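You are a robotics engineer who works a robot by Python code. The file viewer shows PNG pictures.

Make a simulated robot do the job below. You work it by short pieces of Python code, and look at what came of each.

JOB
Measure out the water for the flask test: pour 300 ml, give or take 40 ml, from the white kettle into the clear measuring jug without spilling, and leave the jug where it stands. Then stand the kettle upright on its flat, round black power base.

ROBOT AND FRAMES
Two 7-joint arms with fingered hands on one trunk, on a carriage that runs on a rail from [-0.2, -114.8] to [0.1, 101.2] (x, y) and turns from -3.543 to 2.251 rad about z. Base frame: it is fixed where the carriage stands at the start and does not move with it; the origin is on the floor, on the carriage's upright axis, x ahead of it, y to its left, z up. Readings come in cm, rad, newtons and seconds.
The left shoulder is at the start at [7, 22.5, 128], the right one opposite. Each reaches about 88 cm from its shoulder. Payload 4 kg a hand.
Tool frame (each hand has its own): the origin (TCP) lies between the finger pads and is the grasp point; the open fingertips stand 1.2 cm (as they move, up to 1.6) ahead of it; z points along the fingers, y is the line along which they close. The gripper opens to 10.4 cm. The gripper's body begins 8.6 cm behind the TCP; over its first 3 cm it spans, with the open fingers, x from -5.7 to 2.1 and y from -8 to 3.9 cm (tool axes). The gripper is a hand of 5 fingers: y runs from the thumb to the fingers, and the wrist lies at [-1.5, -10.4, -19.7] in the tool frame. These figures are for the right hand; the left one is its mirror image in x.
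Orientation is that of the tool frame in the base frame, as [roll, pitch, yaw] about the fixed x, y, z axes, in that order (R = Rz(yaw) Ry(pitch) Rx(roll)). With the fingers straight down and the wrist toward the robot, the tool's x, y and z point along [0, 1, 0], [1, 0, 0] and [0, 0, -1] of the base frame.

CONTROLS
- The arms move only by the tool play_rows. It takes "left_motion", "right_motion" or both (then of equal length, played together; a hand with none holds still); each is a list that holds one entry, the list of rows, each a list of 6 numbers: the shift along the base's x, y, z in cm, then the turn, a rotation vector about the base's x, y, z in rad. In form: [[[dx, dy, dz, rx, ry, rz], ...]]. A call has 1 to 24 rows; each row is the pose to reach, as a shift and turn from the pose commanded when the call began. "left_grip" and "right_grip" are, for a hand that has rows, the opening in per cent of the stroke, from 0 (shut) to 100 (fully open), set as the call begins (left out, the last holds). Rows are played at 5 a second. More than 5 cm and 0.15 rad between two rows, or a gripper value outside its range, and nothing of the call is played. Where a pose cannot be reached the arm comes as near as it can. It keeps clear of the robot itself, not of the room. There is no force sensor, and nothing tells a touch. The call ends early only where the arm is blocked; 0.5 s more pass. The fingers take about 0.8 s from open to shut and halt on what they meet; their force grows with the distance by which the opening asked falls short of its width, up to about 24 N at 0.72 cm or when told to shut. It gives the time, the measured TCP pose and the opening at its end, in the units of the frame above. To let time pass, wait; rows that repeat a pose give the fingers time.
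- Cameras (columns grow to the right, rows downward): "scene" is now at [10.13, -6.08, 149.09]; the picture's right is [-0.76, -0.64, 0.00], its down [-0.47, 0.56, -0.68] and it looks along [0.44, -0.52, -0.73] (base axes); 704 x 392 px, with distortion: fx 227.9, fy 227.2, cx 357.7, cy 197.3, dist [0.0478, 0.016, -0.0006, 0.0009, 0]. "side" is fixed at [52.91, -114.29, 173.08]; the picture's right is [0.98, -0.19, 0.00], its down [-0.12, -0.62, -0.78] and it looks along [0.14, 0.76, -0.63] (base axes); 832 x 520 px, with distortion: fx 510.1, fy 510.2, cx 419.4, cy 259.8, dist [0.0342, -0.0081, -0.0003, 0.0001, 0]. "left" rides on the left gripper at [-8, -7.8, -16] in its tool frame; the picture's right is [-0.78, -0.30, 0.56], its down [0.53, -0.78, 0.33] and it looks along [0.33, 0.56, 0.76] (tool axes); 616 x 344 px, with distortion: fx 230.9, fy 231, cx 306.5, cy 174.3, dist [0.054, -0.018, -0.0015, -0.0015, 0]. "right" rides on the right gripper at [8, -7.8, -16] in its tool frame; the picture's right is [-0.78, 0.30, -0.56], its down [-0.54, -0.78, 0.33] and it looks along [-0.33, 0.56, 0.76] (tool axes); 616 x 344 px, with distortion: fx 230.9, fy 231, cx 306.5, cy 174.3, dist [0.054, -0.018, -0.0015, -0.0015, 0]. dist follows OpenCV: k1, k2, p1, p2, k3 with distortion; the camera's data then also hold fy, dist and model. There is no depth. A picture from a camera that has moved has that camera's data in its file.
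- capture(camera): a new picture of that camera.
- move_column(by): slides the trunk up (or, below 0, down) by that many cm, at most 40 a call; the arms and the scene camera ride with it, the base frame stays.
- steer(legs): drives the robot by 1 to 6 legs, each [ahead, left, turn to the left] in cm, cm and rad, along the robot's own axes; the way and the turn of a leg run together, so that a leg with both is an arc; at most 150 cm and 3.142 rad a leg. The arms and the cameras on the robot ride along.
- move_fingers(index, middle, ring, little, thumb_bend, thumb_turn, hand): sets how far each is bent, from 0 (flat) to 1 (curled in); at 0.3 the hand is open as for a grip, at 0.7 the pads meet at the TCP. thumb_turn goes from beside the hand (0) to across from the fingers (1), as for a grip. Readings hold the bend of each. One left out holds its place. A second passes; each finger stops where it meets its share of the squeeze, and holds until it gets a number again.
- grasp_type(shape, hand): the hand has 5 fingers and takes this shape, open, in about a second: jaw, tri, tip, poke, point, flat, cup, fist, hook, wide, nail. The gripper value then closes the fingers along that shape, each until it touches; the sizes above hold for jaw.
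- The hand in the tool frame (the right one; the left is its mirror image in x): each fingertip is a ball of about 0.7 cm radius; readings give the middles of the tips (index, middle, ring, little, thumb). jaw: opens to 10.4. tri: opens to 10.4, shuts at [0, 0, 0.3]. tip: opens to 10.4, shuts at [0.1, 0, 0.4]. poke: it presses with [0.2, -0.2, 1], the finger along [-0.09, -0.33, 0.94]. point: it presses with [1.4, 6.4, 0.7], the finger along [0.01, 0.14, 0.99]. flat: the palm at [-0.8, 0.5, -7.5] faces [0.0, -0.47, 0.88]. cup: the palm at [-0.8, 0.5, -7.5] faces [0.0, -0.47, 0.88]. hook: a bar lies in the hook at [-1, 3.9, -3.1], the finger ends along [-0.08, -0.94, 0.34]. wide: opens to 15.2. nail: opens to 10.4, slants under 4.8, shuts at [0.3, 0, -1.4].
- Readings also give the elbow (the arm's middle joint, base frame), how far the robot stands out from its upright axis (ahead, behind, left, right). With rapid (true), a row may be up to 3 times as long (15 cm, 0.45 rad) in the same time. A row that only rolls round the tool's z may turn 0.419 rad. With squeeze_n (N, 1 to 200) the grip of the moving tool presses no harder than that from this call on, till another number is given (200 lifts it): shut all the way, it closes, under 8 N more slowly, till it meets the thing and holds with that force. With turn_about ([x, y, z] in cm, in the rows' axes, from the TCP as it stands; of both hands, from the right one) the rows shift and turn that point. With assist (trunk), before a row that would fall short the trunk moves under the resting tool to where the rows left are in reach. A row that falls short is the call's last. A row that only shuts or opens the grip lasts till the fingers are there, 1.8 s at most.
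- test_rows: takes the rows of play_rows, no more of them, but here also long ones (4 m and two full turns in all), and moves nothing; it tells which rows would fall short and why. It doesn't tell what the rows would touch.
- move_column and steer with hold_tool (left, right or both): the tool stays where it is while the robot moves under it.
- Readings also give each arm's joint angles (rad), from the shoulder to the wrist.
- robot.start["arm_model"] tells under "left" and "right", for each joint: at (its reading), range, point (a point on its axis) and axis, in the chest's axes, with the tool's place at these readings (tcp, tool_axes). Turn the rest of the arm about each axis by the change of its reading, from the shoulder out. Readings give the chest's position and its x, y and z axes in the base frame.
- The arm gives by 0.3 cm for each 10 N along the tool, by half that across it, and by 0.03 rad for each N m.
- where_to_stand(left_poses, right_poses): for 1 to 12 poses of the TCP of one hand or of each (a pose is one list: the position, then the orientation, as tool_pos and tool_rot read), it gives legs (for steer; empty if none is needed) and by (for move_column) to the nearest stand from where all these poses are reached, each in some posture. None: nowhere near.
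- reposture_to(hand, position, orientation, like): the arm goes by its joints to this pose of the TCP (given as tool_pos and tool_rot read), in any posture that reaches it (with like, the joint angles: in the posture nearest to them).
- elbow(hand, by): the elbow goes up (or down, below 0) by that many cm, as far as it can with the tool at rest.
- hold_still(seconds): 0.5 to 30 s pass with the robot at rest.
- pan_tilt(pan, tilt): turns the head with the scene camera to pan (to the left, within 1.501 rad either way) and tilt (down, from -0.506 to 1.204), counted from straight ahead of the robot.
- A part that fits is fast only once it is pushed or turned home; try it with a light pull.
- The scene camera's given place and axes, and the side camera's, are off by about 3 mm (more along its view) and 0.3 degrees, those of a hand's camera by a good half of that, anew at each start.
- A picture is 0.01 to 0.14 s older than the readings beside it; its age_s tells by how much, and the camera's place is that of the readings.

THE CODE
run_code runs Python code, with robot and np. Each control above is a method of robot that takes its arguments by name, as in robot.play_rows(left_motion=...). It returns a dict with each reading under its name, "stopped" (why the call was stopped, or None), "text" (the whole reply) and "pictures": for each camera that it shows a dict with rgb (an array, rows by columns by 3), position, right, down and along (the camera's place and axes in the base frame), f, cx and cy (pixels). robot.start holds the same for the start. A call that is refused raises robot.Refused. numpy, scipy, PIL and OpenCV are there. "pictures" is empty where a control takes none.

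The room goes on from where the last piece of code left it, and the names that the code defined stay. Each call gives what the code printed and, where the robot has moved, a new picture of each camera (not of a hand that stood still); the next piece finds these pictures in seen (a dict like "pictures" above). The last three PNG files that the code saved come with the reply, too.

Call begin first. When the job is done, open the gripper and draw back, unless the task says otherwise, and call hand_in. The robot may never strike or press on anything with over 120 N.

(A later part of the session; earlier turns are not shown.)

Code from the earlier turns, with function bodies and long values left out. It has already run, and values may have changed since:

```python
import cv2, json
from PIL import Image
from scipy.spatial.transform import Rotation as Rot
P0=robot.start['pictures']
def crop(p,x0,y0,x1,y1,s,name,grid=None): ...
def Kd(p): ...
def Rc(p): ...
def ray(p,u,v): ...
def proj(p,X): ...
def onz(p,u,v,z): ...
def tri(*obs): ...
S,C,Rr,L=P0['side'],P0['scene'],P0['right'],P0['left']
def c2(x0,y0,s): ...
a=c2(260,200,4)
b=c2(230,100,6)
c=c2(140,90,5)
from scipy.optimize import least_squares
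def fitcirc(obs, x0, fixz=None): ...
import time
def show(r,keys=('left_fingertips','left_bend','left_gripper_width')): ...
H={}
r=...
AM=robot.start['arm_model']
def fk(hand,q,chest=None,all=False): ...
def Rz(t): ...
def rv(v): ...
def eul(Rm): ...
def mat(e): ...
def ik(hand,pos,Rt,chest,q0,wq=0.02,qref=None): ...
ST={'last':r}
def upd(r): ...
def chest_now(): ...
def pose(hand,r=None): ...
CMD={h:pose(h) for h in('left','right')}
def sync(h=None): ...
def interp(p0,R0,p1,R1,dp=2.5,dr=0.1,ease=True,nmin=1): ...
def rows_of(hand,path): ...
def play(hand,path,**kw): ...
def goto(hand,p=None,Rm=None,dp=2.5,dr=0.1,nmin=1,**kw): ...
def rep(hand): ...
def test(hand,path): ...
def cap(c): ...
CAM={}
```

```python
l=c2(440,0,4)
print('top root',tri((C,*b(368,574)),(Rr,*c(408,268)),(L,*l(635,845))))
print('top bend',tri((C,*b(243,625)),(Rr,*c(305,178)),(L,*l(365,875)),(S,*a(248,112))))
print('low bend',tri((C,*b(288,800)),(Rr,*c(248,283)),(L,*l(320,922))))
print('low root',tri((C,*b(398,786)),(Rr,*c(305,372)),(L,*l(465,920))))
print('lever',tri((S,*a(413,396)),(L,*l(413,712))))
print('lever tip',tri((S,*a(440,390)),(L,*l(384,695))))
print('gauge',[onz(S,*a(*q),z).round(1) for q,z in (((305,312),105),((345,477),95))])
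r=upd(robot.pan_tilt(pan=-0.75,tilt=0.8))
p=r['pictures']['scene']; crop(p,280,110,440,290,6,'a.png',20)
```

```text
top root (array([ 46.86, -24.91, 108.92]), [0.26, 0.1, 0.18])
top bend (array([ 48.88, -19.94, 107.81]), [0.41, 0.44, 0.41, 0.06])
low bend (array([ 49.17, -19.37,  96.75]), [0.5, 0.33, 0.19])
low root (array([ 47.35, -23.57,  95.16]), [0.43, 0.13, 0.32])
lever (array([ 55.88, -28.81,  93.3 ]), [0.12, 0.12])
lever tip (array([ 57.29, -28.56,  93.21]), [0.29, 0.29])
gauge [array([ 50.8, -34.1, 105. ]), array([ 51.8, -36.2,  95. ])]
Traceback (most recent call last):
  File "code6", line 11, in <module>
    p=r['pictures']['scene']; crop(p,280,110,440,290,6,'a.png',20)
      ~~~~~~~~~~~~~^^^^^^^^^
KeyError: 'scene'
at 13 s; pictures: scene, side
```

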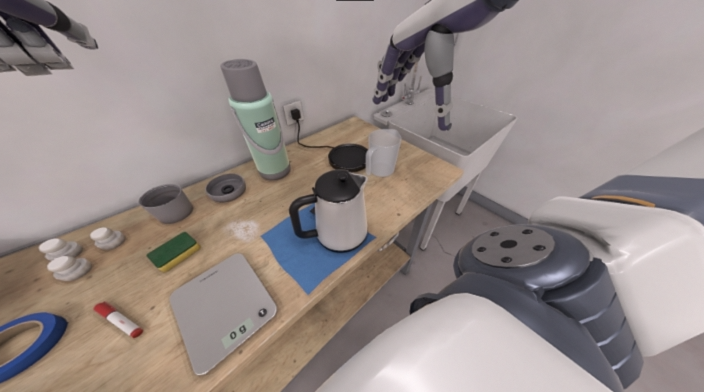

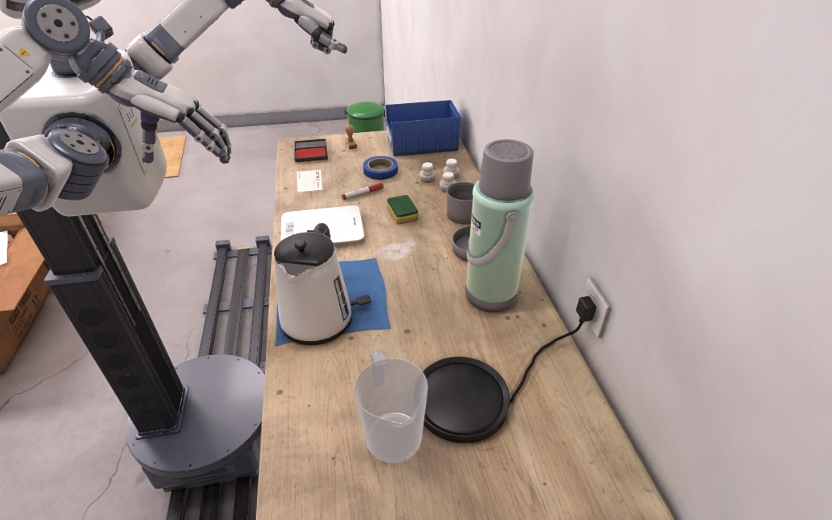

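```python
print('table corners',onz(C,*b(578,60),90.7),onz(C,435,156,90.7),onz(S,256,519,90.7),onz(S,278,140,90.7),onz(S,668,519,90.7))
OBS={'kettle':(45.3,-31,8,114),'khandle':(48.6,-20.5,2.5,110),'jug':(58,-62.9,6,105.3),'jugh':(56.7,-54,1.5,104.5),'flask':(86,-30,7,127),'base':(71.5,-57.8,9,93),'scale':(47,3,12,93),'cup':(87,3,5,99)}
def dist_obs(X,skip=()):
    X=np.atleast_2d(X); out={}
    d=np.maximum(np.c_[35-X[:,0],-88-X[:,1],X[:,2]-90.7],0); out['table']=np.linalg.norm(d,axis=1)
    ins=out['table']==0; out['table'][ins]=-1
    out['wall']=100-X[:,0]
    d=np.maximum(np.c_[35-X[:,0],X[:,1]+88,X[:,2]-93],0); out['sink']=np.linalg.norm(d,axis=1)
    for k,(x,y,rad,zt) in OBS.items():
        if k in skip: continue
        dr=np.hypot(X[:,0]-x,X[:,1]-y)-rad; dz=X[:,2]-zt
        out[k]=np.where((dr<0)&(dz<0),np.maximum(dr,dz),np.hypot(np.maximum(dr,0),np.maximum(dz,0)))
    return out
def hand_spheres(hand,p,Rm,shape='fist'):
    sx=1 if hand=='right' else -1
    S_=[([-1.5,-10.4,-19.7],5.5),([-1.5,-7,-15.3],4.5),([-1.5,-4.5,-12],4),([-3.5,-1.5,-9.5],2.8),([0.3,-1.5,-9.5],2.8),([-4,2,-7.5],2),([0.5,2,-7.5],2),([-4,2.5,-3.2],2),([0.6,2.5,-3.2],2),([8,-7.8,-16],2.8),([4,-7.5,-16],1.5),([1,-1.5,-4],2.2)]
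    if shape=='jaw': S_+=[([0.6,5.9,0],1.3),([-4.3,5.7,-1],1.3),([0,-6,0],1.3),([0,-5,-5],2)]
    return np.array([p+Rm@(np.array(c)*[sx,1,1]) for c,_ in S_]),np.array([q for _,q in S_])
def arm_spheres(hand,q,chest,shape='fist'):
    p,Rm,pts=fk(hand,q,chest,True); X,rad=hand_spheres(hand,p,Rm,shape)
    ua=[pts[1]+(pts[3]-pts[1])*s for s in np.linspace(0,1,6)]; fa=[pts[3]+(pts[5]-pts[3])*s for s in np.linspace(0,1,7)]
    return np.vstack([X,ua,fa]),np.r_[rad,[7]*6,np.linspace(6.5,5,7)]
def clear(X,rad,skip=()):
    d=dist_obs(X,skip); k=min(d,key=lambda k:(d[k]-rad).min()); return round(float((d[k]-rad).min()),1),k,int(np.argmin(d[k]-rad))
def cam_pose(hand,cpos,target,uv,roll):
    # tool pose that puts the camera at cpos with target at pixel uv; roll about the line of sight
    cpos=np.array(cpos,float); d=np.array(target,float)-cpos; d/=np.linalg.norm(d)
    rt=np.cross(d,[0,0,1.]); rt/=np.linalg.norm(rt); dn=np.cross(d,rt)
    R0=rv(d*roll)@np.c_[rt,dn,d]
    n=np.array([(uv[0]-306.5)/231,(uv[1]-174.3)/231,1]); n/=np.linalg.norm(n)
    ax=np.cross(n,[0,0,1.]); A=rv(ax/ (np.linalg.norm(ax)+1e-12)*np.arccos(n[2]))
    Rcam=R0@A; Rm=Rcam@CAM[hand][1].T
    return cpos-Rm@CAM[hand][0],Rm
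qr=np.array(ST['last']['right_joint angles'])
for cp in ([36,-62,106],[37,-72,106],[38,-55,108]):
  for roll in (0,-0.5,-1.0,-1.5):
    p,Rm=cam_pose('right',cp,[58,-62.9,98],(190,150),roll)
    q,e=ik('right',p,Rm,chest_now(),qr)
    print(cp,roll,p.round(1),round(e,2),q.round(2),clear(*arm_spheres('right',q,chest_now())))
```

```text
table corners [ 99.4373257  -85.53835496  90.7       ] [ 35.53726363 -86.04358842  90.7       ] [ 34.67106726 -72.92163727  90.7       ] [34.58065819 62.48794551 90.7       ] [ 98.04053158 -84.75397478  90.7       ]
[36, -62, 106] 0 [ 49.6 -70.6  95.1] 0.0 [-0.09  1.5  -0.71  1.18  1.41  0.57  0.84] (4.1, 'table', 7)
[36, -62, 106] -0.5 [ 51.1 -72.3  99.4] 0.0 [ 0.01  1.54 -0.75  1.15  1.23  0.61  0.55] (3.5, 'jug', 8)
[36, -62, 106] -1.0 [ 52.7 -71.6 103.8] 0.0 [ 0.11  1.62 -0.79  1.21  1.11  0.62  0.2 ] (1.3, 'jug', 8)
[36, -62, 106] -1.5 [ 54.1 -68.7 107.4] 0.0 [ 0.21  1.69 -0.84  1.34  1.01  0.58 -0.2 ] (2.0, 'jug', 11)
[37, -72, 106] 0 [ 53.1 -73.8  95.3] 2.55 [ 0.7   1.05 -0.58  0.12 -0.36  1.19  1.76] (3.9, 'jug', 8)
[37, -72, 106] -0.5 [ 55.1 -74.7  99.6] 2.95 [ 0.81  1.07 -0.57  0.12 -0.42  1.27  1.33] (2.3, 'jug', 8)
[37, -72, 106] -1.0 [ 56.3 -73.4 104.1] 1.81 [ 1.06  1.11 -1.9   0.12  0.69  1.4   0.84] (1.4, 'jug', 8)
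[37, -72, 106] -1.5 [ 56.3 -70.2 107.6] 0.0 [ 0.97  1.26 -1.21  0.44  0.03  1.34  0.44] (2.4, 'jug', 8)
[38, -55, 108] 0 [ 47.1 -67.2  96. ] 0.0 [ 1.24  1.66 -2.02  1.64 -0.62 -0.66  2.97] (4.8, 'jug', 8)
[38, -55, 108] -0.5 [ 48.3 -69.4 100.1] 0.0 [ 0.28  1.72 -1.09  1.61 -0.78 -0.63  2.74] (3.3, 'jug', 8)
[38, -55, 108] -1.0 [ 50.4 -69.5 104.4] 0.0 [ 0.42  1.75 -1.09  1.62 -0.88 -0.5   2.3 ] (1.5, 'jug', 8)
[38, -55, 108] -1.5 [ 53.  -67.4 107.8] 0.0 [ 0.71  1.73 -1.21  1.66 -0.77 -0.32  1.61] (2.2, 'jug', 11)
at 13 s; pictures: none, as the robot has not moved
```

```python
pL,RL=pose('left')
def ontool(p,u,v,x):
    o,rr=ray(p,u,v); o=RL.T@(o-pL); rr=RL.T@rr; return (o+rr*(x-o[0])/rr[0]).round(2)
e=c2(250,0,6)
for n,q in dict(MCP=(485,155),PIPo=(575,268),DIPo=(552,335),tipo=(515,355),PIPs=(488,305),DIPs=(412,288),palm1=(455,180),heel=(230,100),wrist=(135,25)).items():
    print(n,ontool(H['opens'],*e(*q),-1.4))
# fingertip path for move_fingers
tips={}
for bnd in (0.0,0.15,0.3,0.45,0.6,0.7,0.8,0.9,1.0):
    r=upd(robot.move_fingers(index=bnd,middle=bnd,ring=bnd,little=bnd,hand='left')); tips[bnd]=r['left_fingertips']; print(bnd,r['left_bend'],r['left_fingertips'])
```

```text
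MCP [-1.4   3.17 -8.63]
PIPo [-1.4   5.81 -4.9 ]
DIPo [-1.4   4.81 -2.74]
tipo [-1.4   3.47 -2.14]
PIPs [-1.4   2.73 -3.85]
DIPs [-1.4   0.23 -4.54]
palm1 [-1.4   2.09 -7.9 ]
heel [ -1.4   -4.85 -10.64]
wrist [ -1.4   -7.44 -12.94]
0.0 [0.88, 0.88, 0.85, 0.85, 0.82, 0.13] [[-0.66, 0.22, -4.17], [0.98, 0.05, -3.95], [2.69, 0.01, -4.09], [4.42, 0.08, -4.92], [-3.9, 5.29, -4.41]]
0.15 [0.73, 0.7, 0.67, 0.71, 0.82, 0.13] [[-0.66, 1.89, -1.95], [1.06, 1.99, -1.36], [2.71, 2.25, -1.7], [4.52, 1.77, -3.08], [-3.9, 5.29, -4.41]]
0.3 [0.71, 0.42, 0.49, 0.67, 0.82, 0.13] [[-0.62, 1.71, -0.73], [1.1, 4.55, -0.11], [2.68, 3.68, -0.46], [4.38, 1.91, -2.08], [-3.9, 5.29, -4.41]]
0.45 [0.5, 0.45, 0.45, 0.6, 0.84, 0.25] [[-0.65, 3.41, 0.31], [1.12, 3.83, 0.39], [2.73, 4.04, 0.12], [4.57, 2.22, -1.26], [-3.91, 5.2, -4.28]]
0.6 [0.6, 0.6, 0.6, 0.6, 0.82, 0.14] [[-0.6, 2.01, 0.42], [1.1, 1.97, 0.33], [2.81, 2.06, 0.05], [4.93, 2.1, -1.25], [-3.93, 5.22, -4.39]]
0.7 [0.7, 0.7, 0.7, 0.69, 0.82, 0.14] [[-0.58, 0.68, 0.4], [1.21, 0.67, 0.38], [2.78, 0.85, 0.14], [4.87, 0.9, -1.19], [-3.93, 5.22, -4.39]]
0.8 [0.77, 0.79, 0.78, 0.77, 0.82, 0.14] [[-0.44, -0.81, -0.8], [1.02, -0.91, -1.26], [2.46, -0.98, -1.52], [4.29, -0.69, -2.07], [-3.93, 5.22, -4.39]]
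0.9 [0.85, 0.89, 0.88, 0.87, 0.82, 0.14] [[-0.47, -1.7, -2.65], [1.0, -1.5, -3.63], [2.42, -1.81, -3.86], [3.79, -1.67, -4.08], [-3.93, 5.22, -4.39]]
1.0 [0.93, 0.99, 0.98, 0.95, 0.82, 0.14] [[-0.31, -1.48, -4.61], [1.07, -0.89, -5.53], [2.45, -1.39, -5.89], [3.59, -1.75, -5.84], [-3.93, 5.22, -4.39]]
at 24 s; pictures: scene, left, side
```

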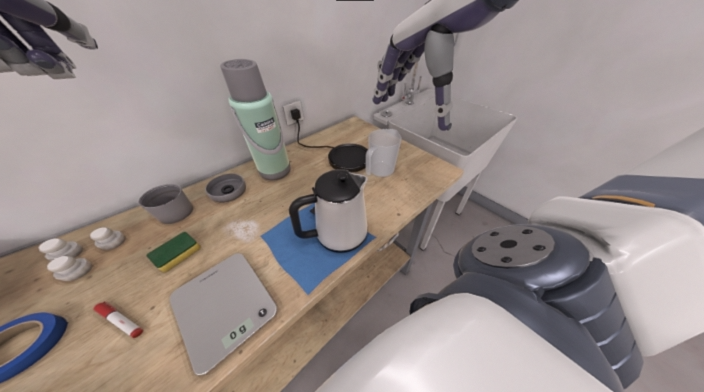

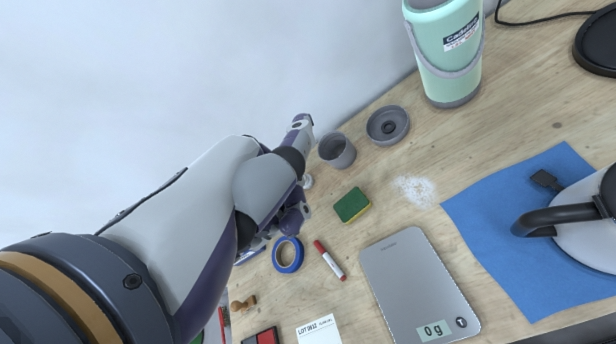

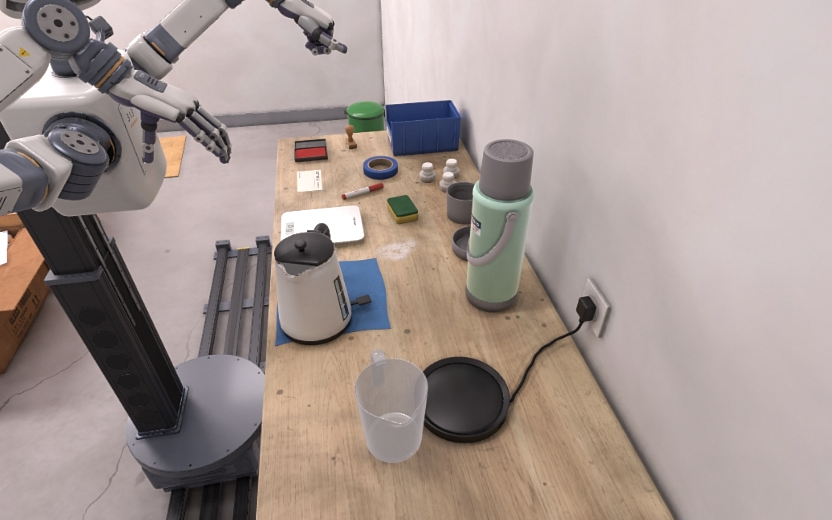

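```python
r=upd(robot.grasp_type(shape='hook',hand='left'))
D=np.pi/180
def Rk(head,tilt=0): return Rz(head)@rv([0,tilt,0])
def grip_in_kettle(phi,bar=(1.6,-5.6),ztcp=14.6,rbar=12.3):
    a_=-phi; z=np.array([np.cos(a_),np.sin(a_),0]); y=np.array([-np.sin(a_),np.cos(a_),0]); x=np.array([0,0,-1.])
    return np.array([-rbar,0,ztcp])-bar[0]*y-bar[1]*z,np.c_[x,y,z]
LIP=np.array([7.9,0,19.2])
def tool_from_kettle(kp,kR,G): return kp+kR@G[0],kR@G[1]
def pour_pose(lip,head,tilt): 
    kR=Rk(head,tilt); return np.array(lip)-kR@LIP,kR
G=grip_in_kettle(10*D)
seq=[(np.array([45.3,-31,90.9]),Rk(-108*D)),(np.array([45.3,-31,98]),Rk(-108*D))]+[pour_pose([57.5,-61,z],-75*D,t*D) for t,z in((20,124),(45,113),(65,109),(85,108))]+[(np.array([71.5,-57.8,108]),Rk(-65*D)),(np.array([71.5,-57.8,92.3]),Rk(-65*D))]
ql=np.array(ST['last']['left_joint angles'])
rgL=np.array(AM['left']['range'])
for ry,hd,cz in ((-10,-0.3,128),(-20,0,128),(-20,-0.3,128),(-30,0,128),(-30,-0.3,128),(-40,0,128),(-30,0,138),(-20,-0.3,138)):
    ch=(np.array([0,ry,cz]),Rz(hd)); q=np.array([0.7,0.5,-0.3,1.2,0,-0.8,0]); print('stand',ry,hd,cz)
    for kp,kR in seq:
        p,Rm=tool_from_kettle(kp,kR,G); q,e=ik('left',p,Rm,ch,q)
        print('  ',round(e,1),q.round(2),fk('left',q,ch,True)[2][3].round(0),clear(*arm_spheres('left',q,ch),skip=('kettle','khandle')))
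```

```text
stand -10 -0.3 128
   0.0 [ 0.03  0.07 -0.08  1.92  1.42 -1.06  0.43] [17. 11. 94.] (1.6, 'scale', 21)
   0.0 [ 0.12  0.08 -0.08  2.06  1.32 -1.1   0.69] [20. 10. 95.] (3.9, 'scale', 20)
   0.0 [ 0.74 -0.37 -0.58  1.73 -0.11 -1.29  1.62] [ 31. -10. 106.] (8.7, 'scale', 17)
   0.0 [ 1.01 -0.37 -0.67  1.45  0.04 -1.61  1.62] [ 35. -12. 113.] (13.7, 'scale', 17)
   0.0 [ 1.58 -0.37 -1.13  0.87  0.75 -1.57  1.77] [ 39. -13. 129.] (16.2, 'jugh', 7)
   8.8 [ 1.87 -0.37 -1.57  0.74  1.35 -1.49  1.68] [ 37. -13. 137.] (18.2, 'jugh', 8)
   0.0 [ 1.27 -0.11 -1.27  1.02 -0.3  -0.7   2.97] [ 43.  -5. 118.] (15.0, 'jugh', 3)
   0.6 [ 0.78 -0.37 -0.54  0.76 -1.27 -0.27  2.97] [ 32. -10. 107.] (5.9, 'jugh', 11)
stand -20 0 128
   0.0 [ 0.17  0.02 -0.12  1.76  1.51 -1.3   0.37] [15.  3. 95.] (2.4, 'scale', 22)
   0.0 [ 0.25  0.02 -0.13  1.89  1.46 -1.31  0.59] [17.  3. 96.] (5.3, 'scale', 21)
   0.0 [ 0.73 -0.37 -0.71  1.78  0.13 -1.28  1.57] [ 29. -11. 106.] (9.2, 'table', 17)
   0.0 [ 1.03 -0.37 -0.84  1.53  0.28 -1.57  1.62] [ 34. -11. 113.] (14.4, 'scale', 17)
   0.2 [ 1.87 -0.37 -1.57  1.05  1.32 -1.28  1.87] [ 37. -12. 137.] (16.3, 'jugh', 7)
   9.8 [ 1.93 -0.37 -1.57  1.01  1.44 -1.4   1.69] [ 36. -12. 139.] (18.8, 'jugh', 8)
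   0.0 [ 1.04 -0.31 -0.98  1.06 -0.25 -0.51  2.48] [ 35. -10. 113.] (13.6, 'scale', 17)
   0.7 [ 0.79 -0.37 -0.89  0.82 -1.   -0.23  2.97] [ 30. -11. 107.] (5.8, 'jugh', 11)
stand -20 -0.3 128
   0.0 [-0.05  0.14  0.17  1.97  1.6  -1.25  0.39] [15.  4. 94.] (2.2, 'scale', 21)
   0.0 [ 0.03  0.18  0.18  2.11  1.56 -1.25  0.63] [18.  5. 95.] (4.6, 'scale', 20)
   0.0 [ 0.57 -0.37 -0.4   2.04 -0.04 -1.44  1.35] [ 27. -19. 103.] (7.2, 'table', 17)
   0.0 [ 0.78 -0.37 -0.46  1.81 -0.1  -1.78  1.32] [ 32. -20. 107.] (9.7, 'table', 17)
   0.0 [ 1.13 -0.37 -0.58  1.39  0.06 -1.96  1.4 ] [ 37. -22. 116.] (16.2, 'jugh', 7)
   1.1 [ 1.89 -0.37 -1.57  0.67  1.37 -1.64  1.59] [ 37. -23. 138.] (18.0, 'jug', 8)
   0.0 [ 1.    0.11 -0.95  1.44 -0.24 -0.74  2.56] [ 42.  -7. 111.] (10.5, 'scale', 17)
   0.0 [ 0.72  0.03 -0.88  1.21 -0.77 -0.45  2.87] [ 36.  -8. 103.] (4.0, 'scale', 17)
stand -30 0 128
   0.0 [ 0.16  0.13  0.07  1.75  1.66 -1.47  0.35] [14. -3. 95.] (2.6, 'scale', 22)
   0.0 [ 0.24  0.15  0.07  1.88  1.66 -1.46  0.56] [17. -2. 96.] (5.7, 'scale', 21)
   0.0 [ 0.57 -0.37 -0.46  2.02  0.21 -1.45  1.28] [ 26. -21. 103.] (8.2, 'table', 17)
   0.0 [ 0.79 -0.37 -0.57  1.82  0.13 -1.76  1.28] [ 30. -21. 107.] (10.1, 'table', 17)
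   0.0 [ 1.17 -0.37 -0.75  1.45  0.34 -1.91  1.42] [ 36. -21. 117.] (16.2, 'jugh', 7)
   2.1 [ 1.95 -0.37 -1.57  0.94  1.46 -1.55  1.59] [ 36. -22. 139.] (18.1, 'jug', 8)
   0.0 [ 0.85 -0.14 -0.77  1.41  0.03 -0.57  2.02] [ 33. -14. 107.] (9.4, 'table', 17)
   0.0 [ 0.61 -0.19 -0.71  1.18 -0.14 -0.19  1.96] [ 27. -15. 102.] (5.7, 'jugh', 11)
stand -30 -0.3 128
   0.0 [-0.09  0.19  0.44  1.93  1.76 -1.48  0.36] [14. -3. 95.] (2.5, 'scale', 22)
   0.0 [-0.02  0.25  0.46  2.07  1.77 -1.45  0.58] [17. -2. 95.] (5.4, 'scale', 21)
   0.0 [ 0.54 -0.22 -0.24  2.27  0.17 -1.6   1.29] [ 29. -24. 101.] (4.7, 'table', 17)
   0.0 [ 0.73 -0.2  -0.37  2.08  0.05 -1.94  1.26] [ 34. -25. 105.] (7.0, 'table', 17)
   0.0 [ 1.27  0.11 -0.87  1.74  0.66 -1.98  1.75] [ 45. -18. 119.] (16.2, 'jugh', 7)
   0.0 [ 1.63 -0.09 -1.14  1.19  0.94 -1.98  1.64] [ 44. -25. 131.] (18.0, 'jug', 8)
   0.0 [ 0.69  0.13 -0.54  1.72 -0.   -0.73  2.  ] [ 36. -14. 103.] (5.4, 'table', 17)
   0.0 [ 0.44  0.06 -0.48  1.51 -0.18 -0.33  1.99] [ 29. -14.  98.] (2.4, 'table', 17)
stand -40 0 128
   0.0 [ 0.19  0.23  0.26  1.64  1.78 -1.66  0.32] [15. -9. 96.] (3.0, 'scale', 22)
   0.0 [ 0.26  0.26  0.27  1.78  1.81 -1.64  0.52] [17. -8. 97.] (6.6, 'scale', 21)
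   0.0 [ 0.58 -0.2  -0.27  2.18  0.45 -1.57  1.24] [ 27. -25. 101.] (6.3, 'table', 17)
   0.0 [ 0.77 -0.17 -0.44  2.03  0.33 -1.87  1.24] [ 32. -24. 105.] (8.1, 'table', 17)
   0.0 [ 1.16 -0.08 -0.76  1.74  0.57 -1.98  1.47] [ 39. -22. 116.] (16.2, 'jugh', 7)
   0.0 [ 1.56 -0.22 -1.05  1.24  0.85 -1.98  1.47] [ 40. -27. 129.] (18.0, 'jug', 8)
   0.0 [ 0.69 -0.06 -0.51  1.63  0.35 -0.66  1.57] [ 30. -20. 103.] (6.2, 'table', 17)
   0.0 [ 0.53  0.03 -0.64  1.41  0.39 -0.25  1.52] [ 26. -18.  99.] (4.8, 'table', 20)
stand -30 0 138
   0.0 [ 0.13  0.02  0.16  1.48  1.57 -1.58  0.04] [ 13.  -6. 105.] (5.5, 'scale', 0)
   0.0 [ 0.15  0.03  0.16  1.68  1.57 -1.58  0.26] [ 14.  -6. 105.] (10.5, 'scale', 22)
   0.0 [ 0.28 -0.37 -0.45  2.    0.2  -1.22  1.06] [ 17. -21. 108.] (17.9, 'table', 17)
   0.0 [ 0.49 -0.37 -0.58  1.83 -0.   -1.55  1.13] [ 23. -21. 111.] (16.0, 'jugh', 7)
   0.0 [ 0.87 -0.37 -0.77  1.51  0.12 -1.78  1.31] [ 32. -21. 119.] (16.2, 'jugh', 7)
   1.5 [ 1.71 -0.37 -1.57  1.01  1.23 -1.52  1.67] [ 38. -22. 142.] (18.1, 'jug', 8)
   0.0 [ 0.61 -0.25 -0.6   1.29  0.11 -0.35  1.63] [ 27. -17. 112.] (15.0, 'jugh', 3)
   0.0 [ 0.57 -0.25 -0.65  0.85  0.1   0.12  1.63] [ 26. -17. 111.] (5.7, 'jugh', 11)
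stand -20 -0.3 138
   0.0 [-0.07  0.01  0.25  1.7   1.59 -1.36  0.06] [ 13.   1. 104.] (5.5, 'scale', 0)
   0.0 [-0.05  0.03  0.25  1.9   1.55 -1.35  0.29] [ 14.   1. 104.] (9.9, 'scale', 21)
   0.0 [ 0.28 -0.37 -0.38  2.01 -0.04 -1.16  1.21] [ 20. -16. 108.] (16.4, 'table', 17)
   0.0 [ 0.5  -0.37 -0.47  1.82 -0.2  -1.54  1.23] [ 25. -18. 111.] (15.8, 'table', 17)
   0.0 [ 0.86 -0.37 -0.6   1.45 -0.11 -1.81  1.34] [ 33. -21. 119.] (16.2, 'jugh', 7)
   0.1 [ 1.69 -0.37 -1.57  0.72  1.2  -1.58  1.66] [ 39. -23. 142.] (18.0, 'jug', 8)
   0.0 [ 0.56 -0.28 -0.36  1.33 -0.23 -0.38  1.75] [ 28. -16. 111.] (14.7, 'table', 17)
   0.0 [ 0.5  -0.33 -0.19  0.9  -0.27  0.11  1.64] [ 26. -17. 111.] (5.7, 'jugh', 11)
at 25 s; pictures: scene, left, side
```

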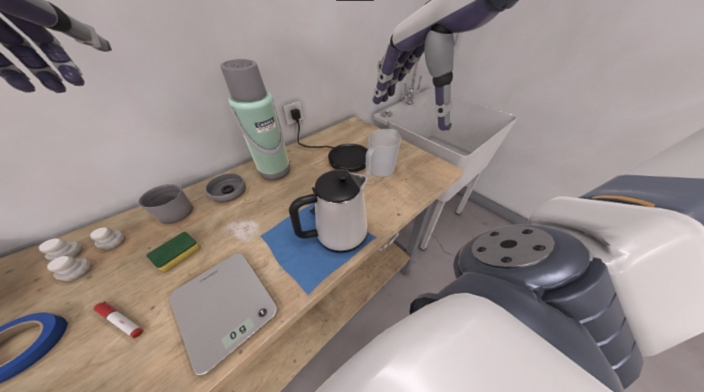

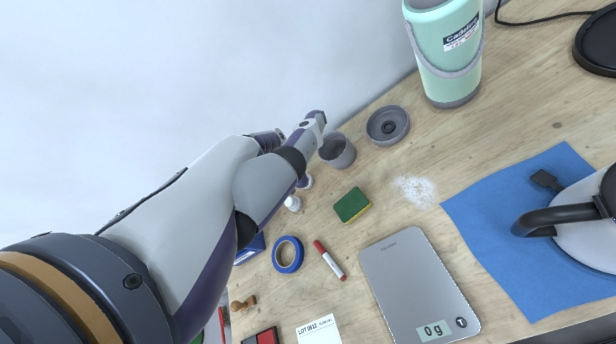

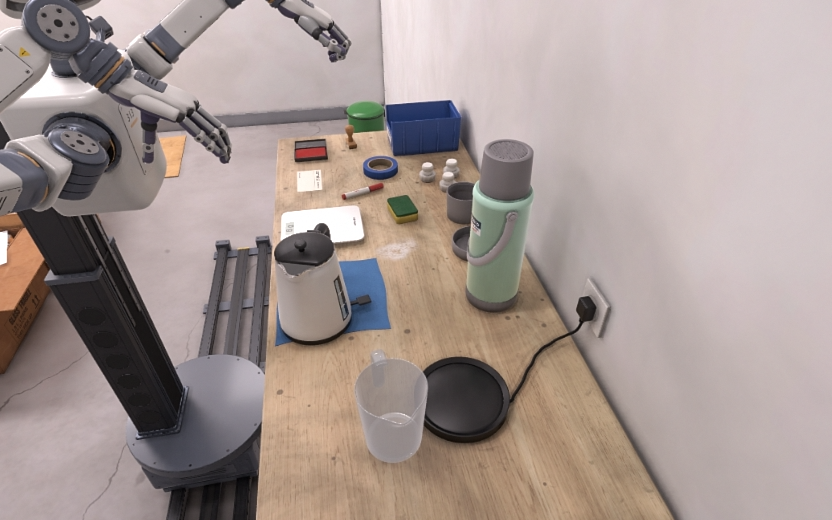

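```python
def ikm(hand,pos,Rt,chest,q0):
    rg=np.array(AM[hand]['range']); lo,hi=rg[:,0],rg[:,1]
    def res(q):
        p,Rm=fk(hand,q,chest); m=np.minimum(q-lo,hi-q)
        return np.r_[10*(p-pos),300*Rot.from_matrix(Rm@Rt.T).as_rotvec(),np.maximum(0.8-m,0)**2,0.01*(q-q0)]
    s=least_squares(res,np.clip(q0,lo+.01,hi-.01),bounds=(lo,hi),max_nfev=40); q=s.x
    return q,np.linalg.norm(s.fun[:6])/10,float(np.minimum(q-lo,hi-q).min())
t0=time.time()
for ry,hd,cz in ((-35,-0.3,138),(-45,-0.2,138),(-45,0,138),(-55,0,138),(-45,-0.4,138),(-55,-0.2,138),(-50,-0.2,142)):
    ch=(np.array([0,ry,cz]),Rz(hd)); out=[]
    q,e,m=ikm('left',*tool_from_kettle(*seq[0],G),ch,np.array([0.2,0.2,0.2,1.5,1.6,-1.5,0.1])); out.append(('grasp',round(m,2),round(e,1)))
    for head in (-70,-55,-40):
        ms=[]; q=np.array([0.6,0,-0.4,1.8,0.2,-1.4,1.2])
        for t in (55,80):
            q,e,m=ikm('left',*tool_from_kettle(*pour_pose([57.5,-61.5,108.5],head*D,t*D),G),ch,q); ms.append(round(m-e,2))
        out.append((head,ms))
    print(ry,hd,cz,out,round(time.time()-t0))
```

```text
-35 -0.3 138 [('grasp', 0.57, np.float64(0.0)), (-70, [np.float64(0.27), np.float64(0.46)]), (-55, [np.float64(0.07), np.float64(-6.04)]), (-40, [np.float64(0.0), np.float64(-8.8)])] 0
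-45 -0.2 138 [('grasp', 0.44, np.float64(0.0)), (-70, [np.float64(0.29), np.float64(0.4)]), (-55, [np.float64(0.11), np.float64(0.38)]), (-40, [np.float64(0.03), np.float64(-8.82)])] 1
-45 0 138 [('grasp', 0.5, np.float64(0.0)), (-70, [np.float64(0.32), np.float64(0.36)]), (-55, [np.float64(0.11), np.float64(-5.55)]), (-40, [np.float64(0.02), np.float64(0.08)])] 1
-55 0 138 [('grasp', 0.36, np.float64(0.0)), (-70, [np.float64(0.33), np.float64(0.37)]), (-55, [np.float64(0.23), np.float64(0.44)]), (-40, [np.float64(0.04), np.float64(-7.86)])] 2
-45 -0.4 138 [('grasp', 0.45, np.float64(0.0)), (-70, [np.float64(0.13), np.float64(0.29)]), (-55, [np.float64(0.04), np.float64(-6.13)]), (-40, [np.float64(0.04), np.float64(-8.39)])] 2
-55 -0.2 138 [('grasp', 0.32, np.float64(0.0)), (-70, [np.float64(0.17), np.float64(0.34)]), (-55, [np.float64(0.07), np.float64(0.21)]), (-40, [np.float64(0.04), np.float64(-7.65)])] 2
-50 -0.2 142 [('grasp', 0.41, np.float64(0.0)), (-70, [np.float64(0.24), np.float64(0.29)]), (-55, [np.float64(0.17), np.float64(0.25)]), (-40, [np.float64(0.13), np.float64(-5.97)])] 3
at 25 s; pictures: none, as the robot has not moved
```

```python
for ry,hd,cz in ((-35,0,138),(-40,0,138),(-45,0,138),(-45,0.2,138),(-50,0,138),(-50,0.2,138),(-45,0,132),(-45,0,143)):
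    ch=(np.array([0,ry,cz]),Rz(hd)); out=[]
    q,e,m=ikm('left',*tool_from_kettle(*seq[0],G),ch,np.array([0.2,0.2,0.2,1.5,1.6,-1.5,0.1])); out.append(('grasp',round(m,2)))
    for head in (-80,-95,-110):
        ms=[]; q=np.array([0.6,0,-0.4,1.8,0.2,-1.4,1.2])
        for t in (45,65,85):
            q,e,m=ikm('left',*tool_from_kettle(*pour_pose([57.5,-61.5,108.5],head*D,t*D),G),ch,q); ms.append(round(float(m-e),2))
        out.append((head,ms))
    q,e,m=ikm('left',*tool_from_kettle(np.array([71.5,-57.8,92.3]),Rk(-75*D),G),ch,np.array([0.5,0,0,1.2,1.0,-0.6,0.5])); out.append(('place',round(float(m-e),2)))
    print(ry,hd,cz,out)
```

```text
-35 0 138 [('grasp', 0.55), (-80, [0.49, 0.42, 0.15]), (-95, [0.48, 0.44, 0.21]), (-110, [0.43, 0.41, 0.24]), ('place', 0.3)]
-40 0 138 [('grasp', 0.53), (-80, [0.53, 0.44, 0.31]), (-95, [0.52, 0.48, 0.37]), (-110, [0.52, 0.54, 0.38]), ('place', 0.38)]
-45 0 138 [('grasp', 0.5), (-80, [0.5, 0.39, 0.45]), (-95, [0.6, 0.46, 0.46]), (-110, [0.58, 0.56, 0.5]), ('place', 0.41)]
-45 0.2 138 [('grasp', 0.44), (-80, [0.49, 0.44, 0.2]), (-95, [0.46, 0.44, 0.25]), (-110, [0.42, 0.4, 0.26]), ('place', 0.28)]
-50 0 138 [('grasp', 0.42), (-80, [0.45, 0.4, 0.44]), (-95, [0.63, 0.48, 0.45]), (-110, [0.61, 0.56, 0.5]), ('place', 0.46)]
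-50 0.2 138 [('grasp', 0.4), (-80, [0.54, 0.45, 0.34]), (-95, [0.53, 0.53, 0.38]), (-110, [0.52, 0.51, 0.39]), ('place', 0.37)]
-45 0 132 [('grasp', 0.47), (-80, [0.44, 0.4, 0.45]), (-95, [0.5, 0.43, 0.45]), (-110, [0.54, 0.54, 0.51]), ('place', 0.42)]
-45 0 143 [('grasp', 0.47), (-80, [0.55, 0.4, 0.42]), (-95, [0.56, 0.49, 0.39]), (-110, [0.57, 0.57, 0.48]), ('place', 0.4)]
at 25 s; pictures: none, as the robot has not moved
```

```python
r=upd(robot.move_column(by=10)); 
r=upd(robot.steer(legs=[[0,-45,0]])); print(r['text']); sync()
r=upd(robot.pan_tilt(pan=0.0,tilt=0.9))
r=upd(robot.grasp_type(shape='fist',hand='right')); sync()
```

```text
time: 29.7
left_tool_pos: [52.6, -46.25, 145.85]
left_tool_rot: [3.141, 0.0, 1.576]
left_gripper_width: 4.0
left_shape: hook
left_bend: [0.6, 0.53, 0.58, 0.68, 0.77, 0.14]
left_fingertips: [[-0.75, 3.31, -1.74], [1.02, 3.67, -1.17], [2.86, 3.11, -1.56], [4.6, 2.1, -3.13], [-4.98, 4.79, -4.07]]
left_joint angles: [2.161, 0.271, -1.468, 1.541, 1.515, -1.656, 1.265]
left_elbow: [34.59, -14.85, 156.69]
right_tool_pos: [30.2, -78.45, 143.65]
right_tool_rot: [3.139, -0.004, 1.575]
right_gripper_width: 10.34
right_shape: jaw
right_bend: [0.3, 0.3, 0.3, 0.3, 0.3, 0.97]
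right_fingertips: [[0.63, 5.77, 0.29], [-1.16, 5.98, 0.39], [-2.79, 5.9, 0.02], [-4.35, 5.72, -1.94], [-0.02, -5.91, 0.15]]
right_joint angles: [0.86, 1.995, 0.044, 2.285, 2.059, -1.497, 0.661]
right_elbow: [-2.05, -98.21, 149.03]
trunk travel left (down, up): [-87.5, 6.5]
robot x, y, heading: [0.23, -44.96, 0.0]
stands out: [60.4, 22.8, 168.1, 92.0]
chest position: [0.05, -44.9, 138.06]
chest axes: [[1.0, 0.0049, -0.0004], [-0.0049, 1.0, 0.0002], [0.0004, -0.0002, 1.0]]
head pan, tilt: [-0.749, 0.798]
at 33 s; pictures: scene, right, left, side
```

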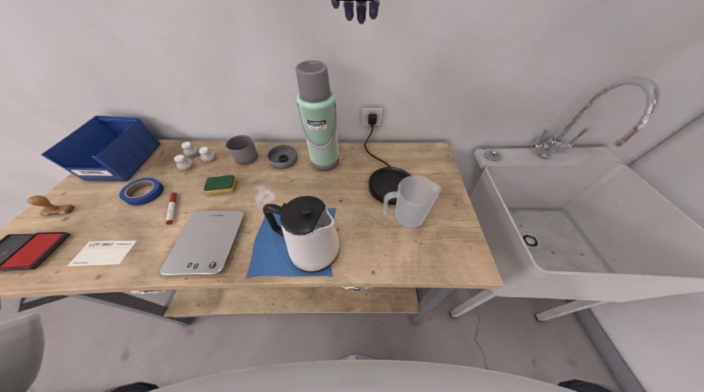

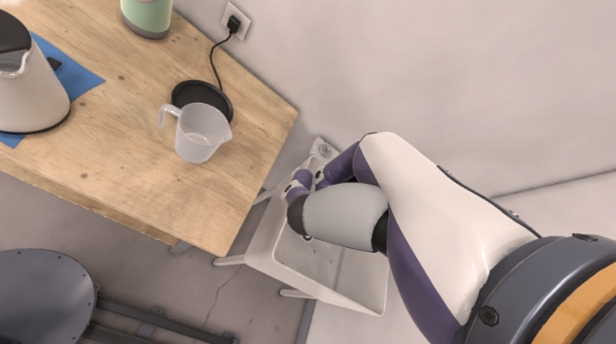

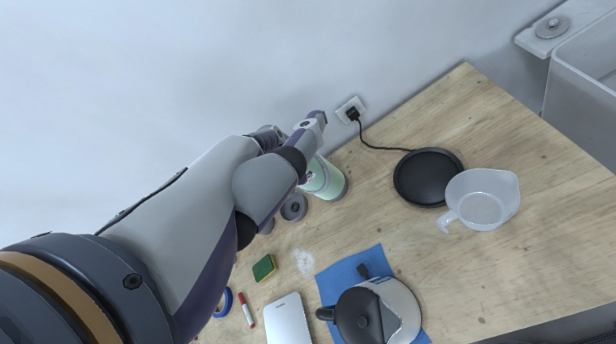

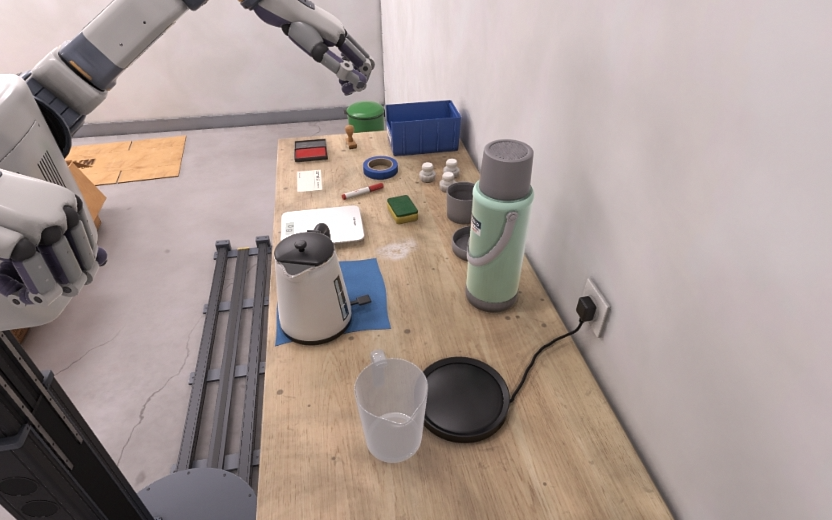

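```python
P1=dict(seen)
def chest_now():
    r=ST['last']; M=np.array(r['chest axes'],float).T; U,_,Vt=np.linalg.svd(M)
    return np.array(r['chest position'],float), U@Vt
ch=chest_now(); qr=np.array(ST['last']['right_joint angles'])
for cp in ([36,-66,104],[38,-74,104],[46,-82,104]):
  for roll in (0,-0.5,-1.0):
    p,Rm=cam_pose('right',cp,[58,-62.9,98],(170,160),roll)
    q,e,m=ikm('right',p,Rm,ch,np.array([0.2,0.5,0,1.5,0.5,0,0]))
    print(cp,roll,p.round(1),round(e,2),round(m,2),q.round(2),clear(*arm_spheres('right',q,ch)))
p,Rm=cam_pose('right',[37,-70,110],[58,-62.9,98],(170,160),-0.5)
path=interp(*CMD['right'],p,Rm,5,0.15,ease=False); print(len(path),p); test('right',path)
q=qr
for pp,RR in path:
    q,e=ik('right',pp,RR,ch,q); print(q.round(2),round(e,1),clear(*arm_spheres('right',q,ch)))
```

```text
[36, -66, 104] 0 [ 51.8 -73.1  95.2] 0.0 0.48 [-0.31  0.07  0.13  1.77  1.44  0.01 -0.82] (4.1, 'table', 7)
[36, -66, 104] -0.5 [ 53.2 -74.  100. ] 0.0 0.62 [-0.3   0.22  0.08  1.85  0.43  0.   -0.16] (4.1, 'jug', 8)
[36, -66, 104] -1.0 [ 54.3 -72.4 104.8] 0.0 0.55 [-0.27  0.36 -0.01  1.96  0.12 -0.06 -0.22] (2.1, 'jug', 8)
[38, -74, 104] 0 [ 55.3 -74.9  95.3] 0.0 0.97 [-0.09  0.77 -0.4   1.55  0.85  0.29  0.39] (2.8, 'sink', 0)
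[38, -74, 104] -0.5 [ 57.  -75.3 100.1] 0.0 0.91 [-0.06  0.83 -0.38  1.6   0.57  0.31  0.24] (4.5, 'jug', 8)
[38, -74, 104] -1.0 [ 57.4 -73.4 104.9] 0.0 0.8 [-0.03  0.9  -0.37  1.72  0.33  0.3   0.04] (2.5, 'jug', 8)
[46, -82, 104] 0 [ 61.6 -74.5  95.3] 0.0 0.88 [ 0.62  0.83 -1.14  0.91  0.19  0.83  1.32] (1.3, 'sink', 0)
[46, -82, 104] -0.5 [ 63.2 -74.  100.1] 0.0 0.93 [ 0.63  0.84 -1.01  0.96  0.04  0.92  0.98] (4.3, 'jug', 8)
[46, -82, 104] -1.0 [ 62.7 -72.2 104.8] 0.0 1.06 [ 0.59  0.88 -0.87  1.13 -0.14  0.95  0.66] (2.3, 'jug', 8)
10 [ 54.13338998 -75.10682925 102.44951373]
right hand would fall short: row 3, 4, 5, 6, 7, 8, 9, 10 (row 3: joint 4 at its end (1 is at the shoulder); short by 3.1 cm and 0.052 rad; another posture of the arm reaches the last pose; with assist the robot looks for a place from which the rows are in reach)
right fingertips at the last pose, as now bent (base frame): [[50.2, -75.2, 106.6], [50.4, -76.8, 106.3], [50.1, -78.4, 106.5], [50.2, -79.7, 106.5], [54.2, -73.1, 105.3]]
[ 0.99  1.98 -0.21  2.4   1.91 -1.33  0.69] 0.0 (41.3, 'jug', 8)
[ 1.37  1.81 -0.67  2.48  1.67 -1.36  0.75] 0.3 (36.9, 'jug', 8)
[ 1.46  1.81 -0.97  2.48  1.49 -1.19  0.72] 1.8 (32.8, 'jug', 8)
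[ 0.22  2.54 -0.5   2.48  0.19 -0.15  2.17] 2.5 (28.2, 'jug', 8)
[-0.03  2.46 -0.48  2.48 -0.4  -0.43  2.67] 2.1 (23.4, 'jug', 8)
[-0.22  2.25 -0.4   2.48 -0.37 -0.67  2.44] 0.6 (19.1, 'jug', 8)
[-0.49  2.1  -0.24  2.41 -0.47 -0.82  2.37] 0.0 (15.0, 'jug', 8)
[-0.84  2.06 -0.01  2.28 -0.62 -0.92  2.42] 0.0 (10.9, 'jug', 8)
[-1.12  2.37  0.    2.13 -0.71 -1.2   2.75] 0.1 (7.3, 'jug', 8)
[-1.12  2.38  0.    2.05 -0.76 -1.13  2.81] 4.7 (7.0, 'jug', 8)
at 33 s; pictures: scene, side
```

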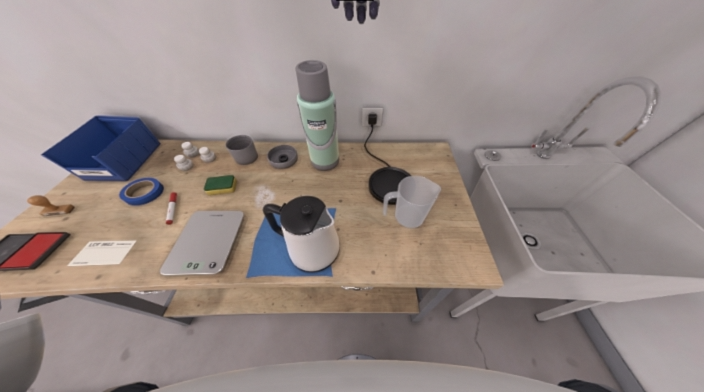

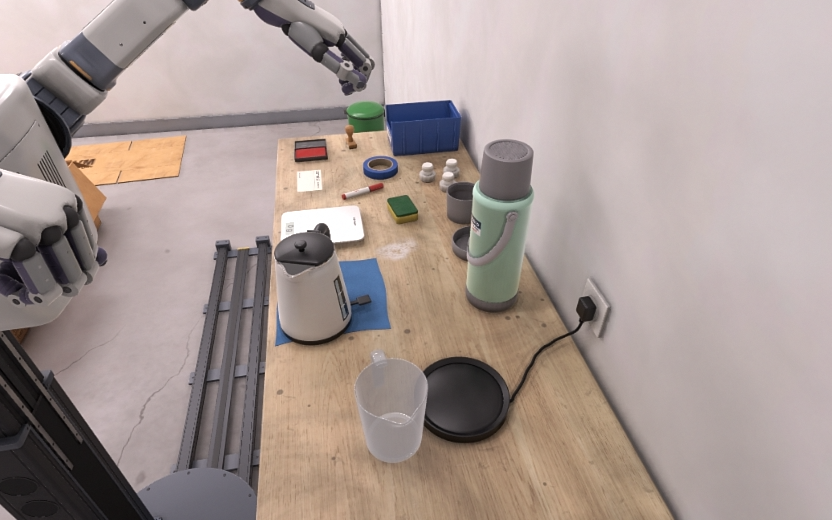

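```python
pv,Rv=cam_pose('right',[37,-73,107],[58,-62.9,98],(170,160),-0.5)
pm=pv+[0,-1,22]
qm,e,m=ikm('right',pm,Rv,ch,np.array([0.2,0.8,-0.3,2,0.5,0.3,0.2])); print(qm.round(2),e,m)
for s in np.linspace(0,1,8):
    q=qr+(qm-qr)*s; print(fk('right',q,ch)[0].round(0),clear(*arm_spheres('right',q,ch)))
r=upd(robot.reposture_to(hand='right',position=pm.tolist(),orientation=eul(Rv).tolist(),like=qm.tolist())); print(r['stopped']); CMD['right']=(pm,Rv); rep('right')
path=interp(*CMD['right'],pv,Rv,4,0.15); test('right',path)
```

```text
[-0.18  1.15  0.12  2.18  0.55 -0.36  0.66] 8.151732574744844e-05 0.3364476620733168
[ 30. -78. 144.] (43.7, 'kettle', 12)
[ 37. -78. 143.] (42.5, 'jug', 8)
[ 43. -78. 141.] (39.4, 'jug', 8)
[ 48. -77. 138.] (36.3, 'jug', 11)
[ 52. -77. 135.] (32.4, 'jug', 11)
[ 55. -77. 132.] (28.3, 'jug', 11)
[ 56. -77. 128.] (24.0, 'jug', 11)
[ 55. -77. 123.] (19.7, 'jug', 11)
None
right t 35.4 pos [ 55.31 -76.67 123.21] err [-0.08 -0.06 -0.16] [ 0.001 -0.001 -0.002] q [-0.171, 1.134, 0.131, 2.182, 0.567, -0.374, 0.63] elbow [6.9, -98.28, 123.47]
every row is in reach
right fingertips at the last pose, as now bent (base frame): [[50.8, -76.6, 104.9], [51.2, -78.0, 104.8], [51.2, -79.6, 104.8], [51.2, -80.8, 105.1], [54.6, -73.9, 104.1]]
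at 35 s; pictures: scene, right, side
```

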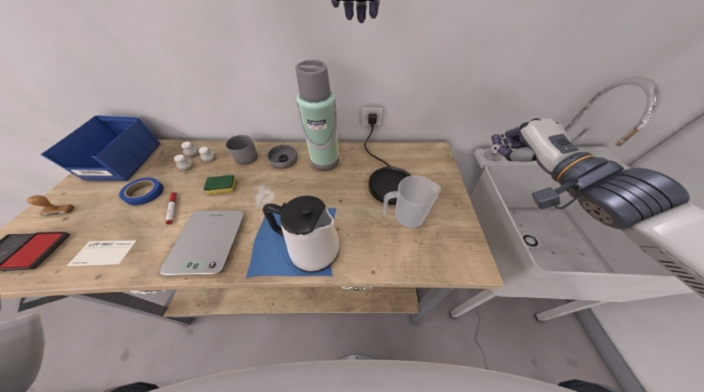

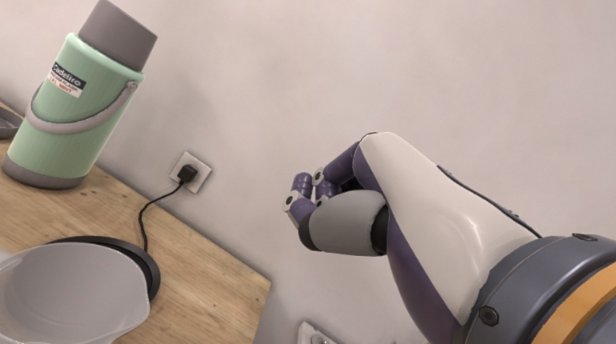

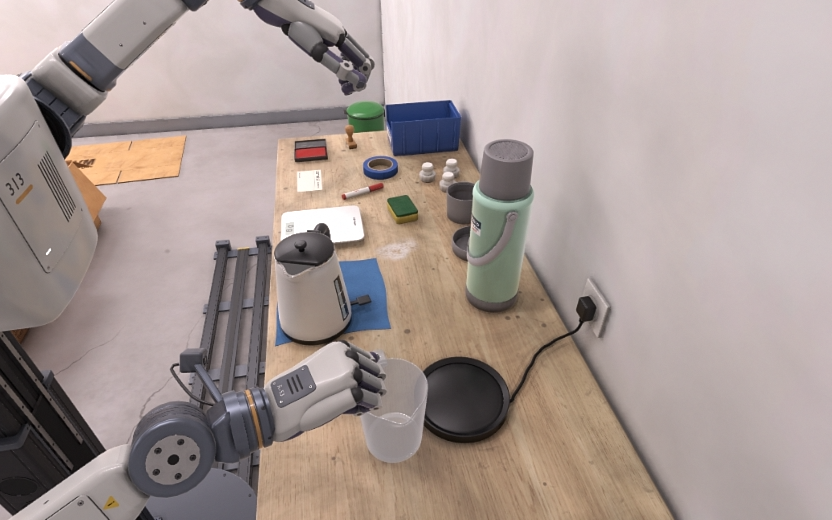

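```python
def rect(p,target,half_w,half_h,ppc,up=(0,0,1),level=False):
    # virtual upright camera at the same place, looking at target; ppc pixels per cm at the target
    o=np.array(p['position'],float); d=np.array(target,float)-o
    dz=0
    if level: dz=d[2]; d[2]=0
    Ld=np.linalg.norm(d); d/=Ld
    rt=np.cross(d,up); rt/=np.linalg.norm(rt); dn=np.cross(d,rt)
    W,Hh=int(2*half_w*ppc),int(2*half_h*ppc); f=ppc*Ld; cx=W/2; cy=Hh/2+dz*ppc
    uu,vv=np.meshgrid(np.arange(W),np.arange(Hh))
    dirs=((uu-cx)/f)[...,None]*rt+((vv-cy)/f)[...,None]*dn+d
    Xc=dirs@Rc(p); x=Xc[...,0]/Xc[...,2]; y=Xc[...,1]/Xc[...,2]; k1,k2,p1,p2,k3=p['dist']; r2=x*x+y*y
    g=1+k1*r2+k2*r2*r2
    xd=x*g+2*p1*x*y+p2*(r2+2*x*x); yd=y*g+p1*(r2+2*y*y)+2*p2*x*y
    im=cv2.remap(p['rgb'],(xd*p['f']+p['cx']).astype('f4'),(yd*p['fy']+p['cy']).astype('f4'),cv2.INTER_CUBIC)
    return dict(rgb=im,position=o,right=rt,down=dn,along=d,f=f,fy=f,cx=cx,cy=cy,dist=np.zeros(5))
def save(p,n): Image.fromarray(p['rgb'] if isinstance(p,dict) else p).save(n)
goto('right',pv,Rv)
J1=cap('right'); V=rect(J1,[58,-62.9,98],12,11,45); save(V,'a.png')
```

```text
right t 38.4 pos [ 55.5  -75.65 101.34] err [ 0.11 -0.04 -0.03] [ 0.001  0.    -0.001] q [-0.176, 0.778, -0.182, 1.777, 0.323, 0.042, 0.415] elbow [4.71, -90.97, 113.3]
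at 38 s; pictures: scene, right, side, a.png
```

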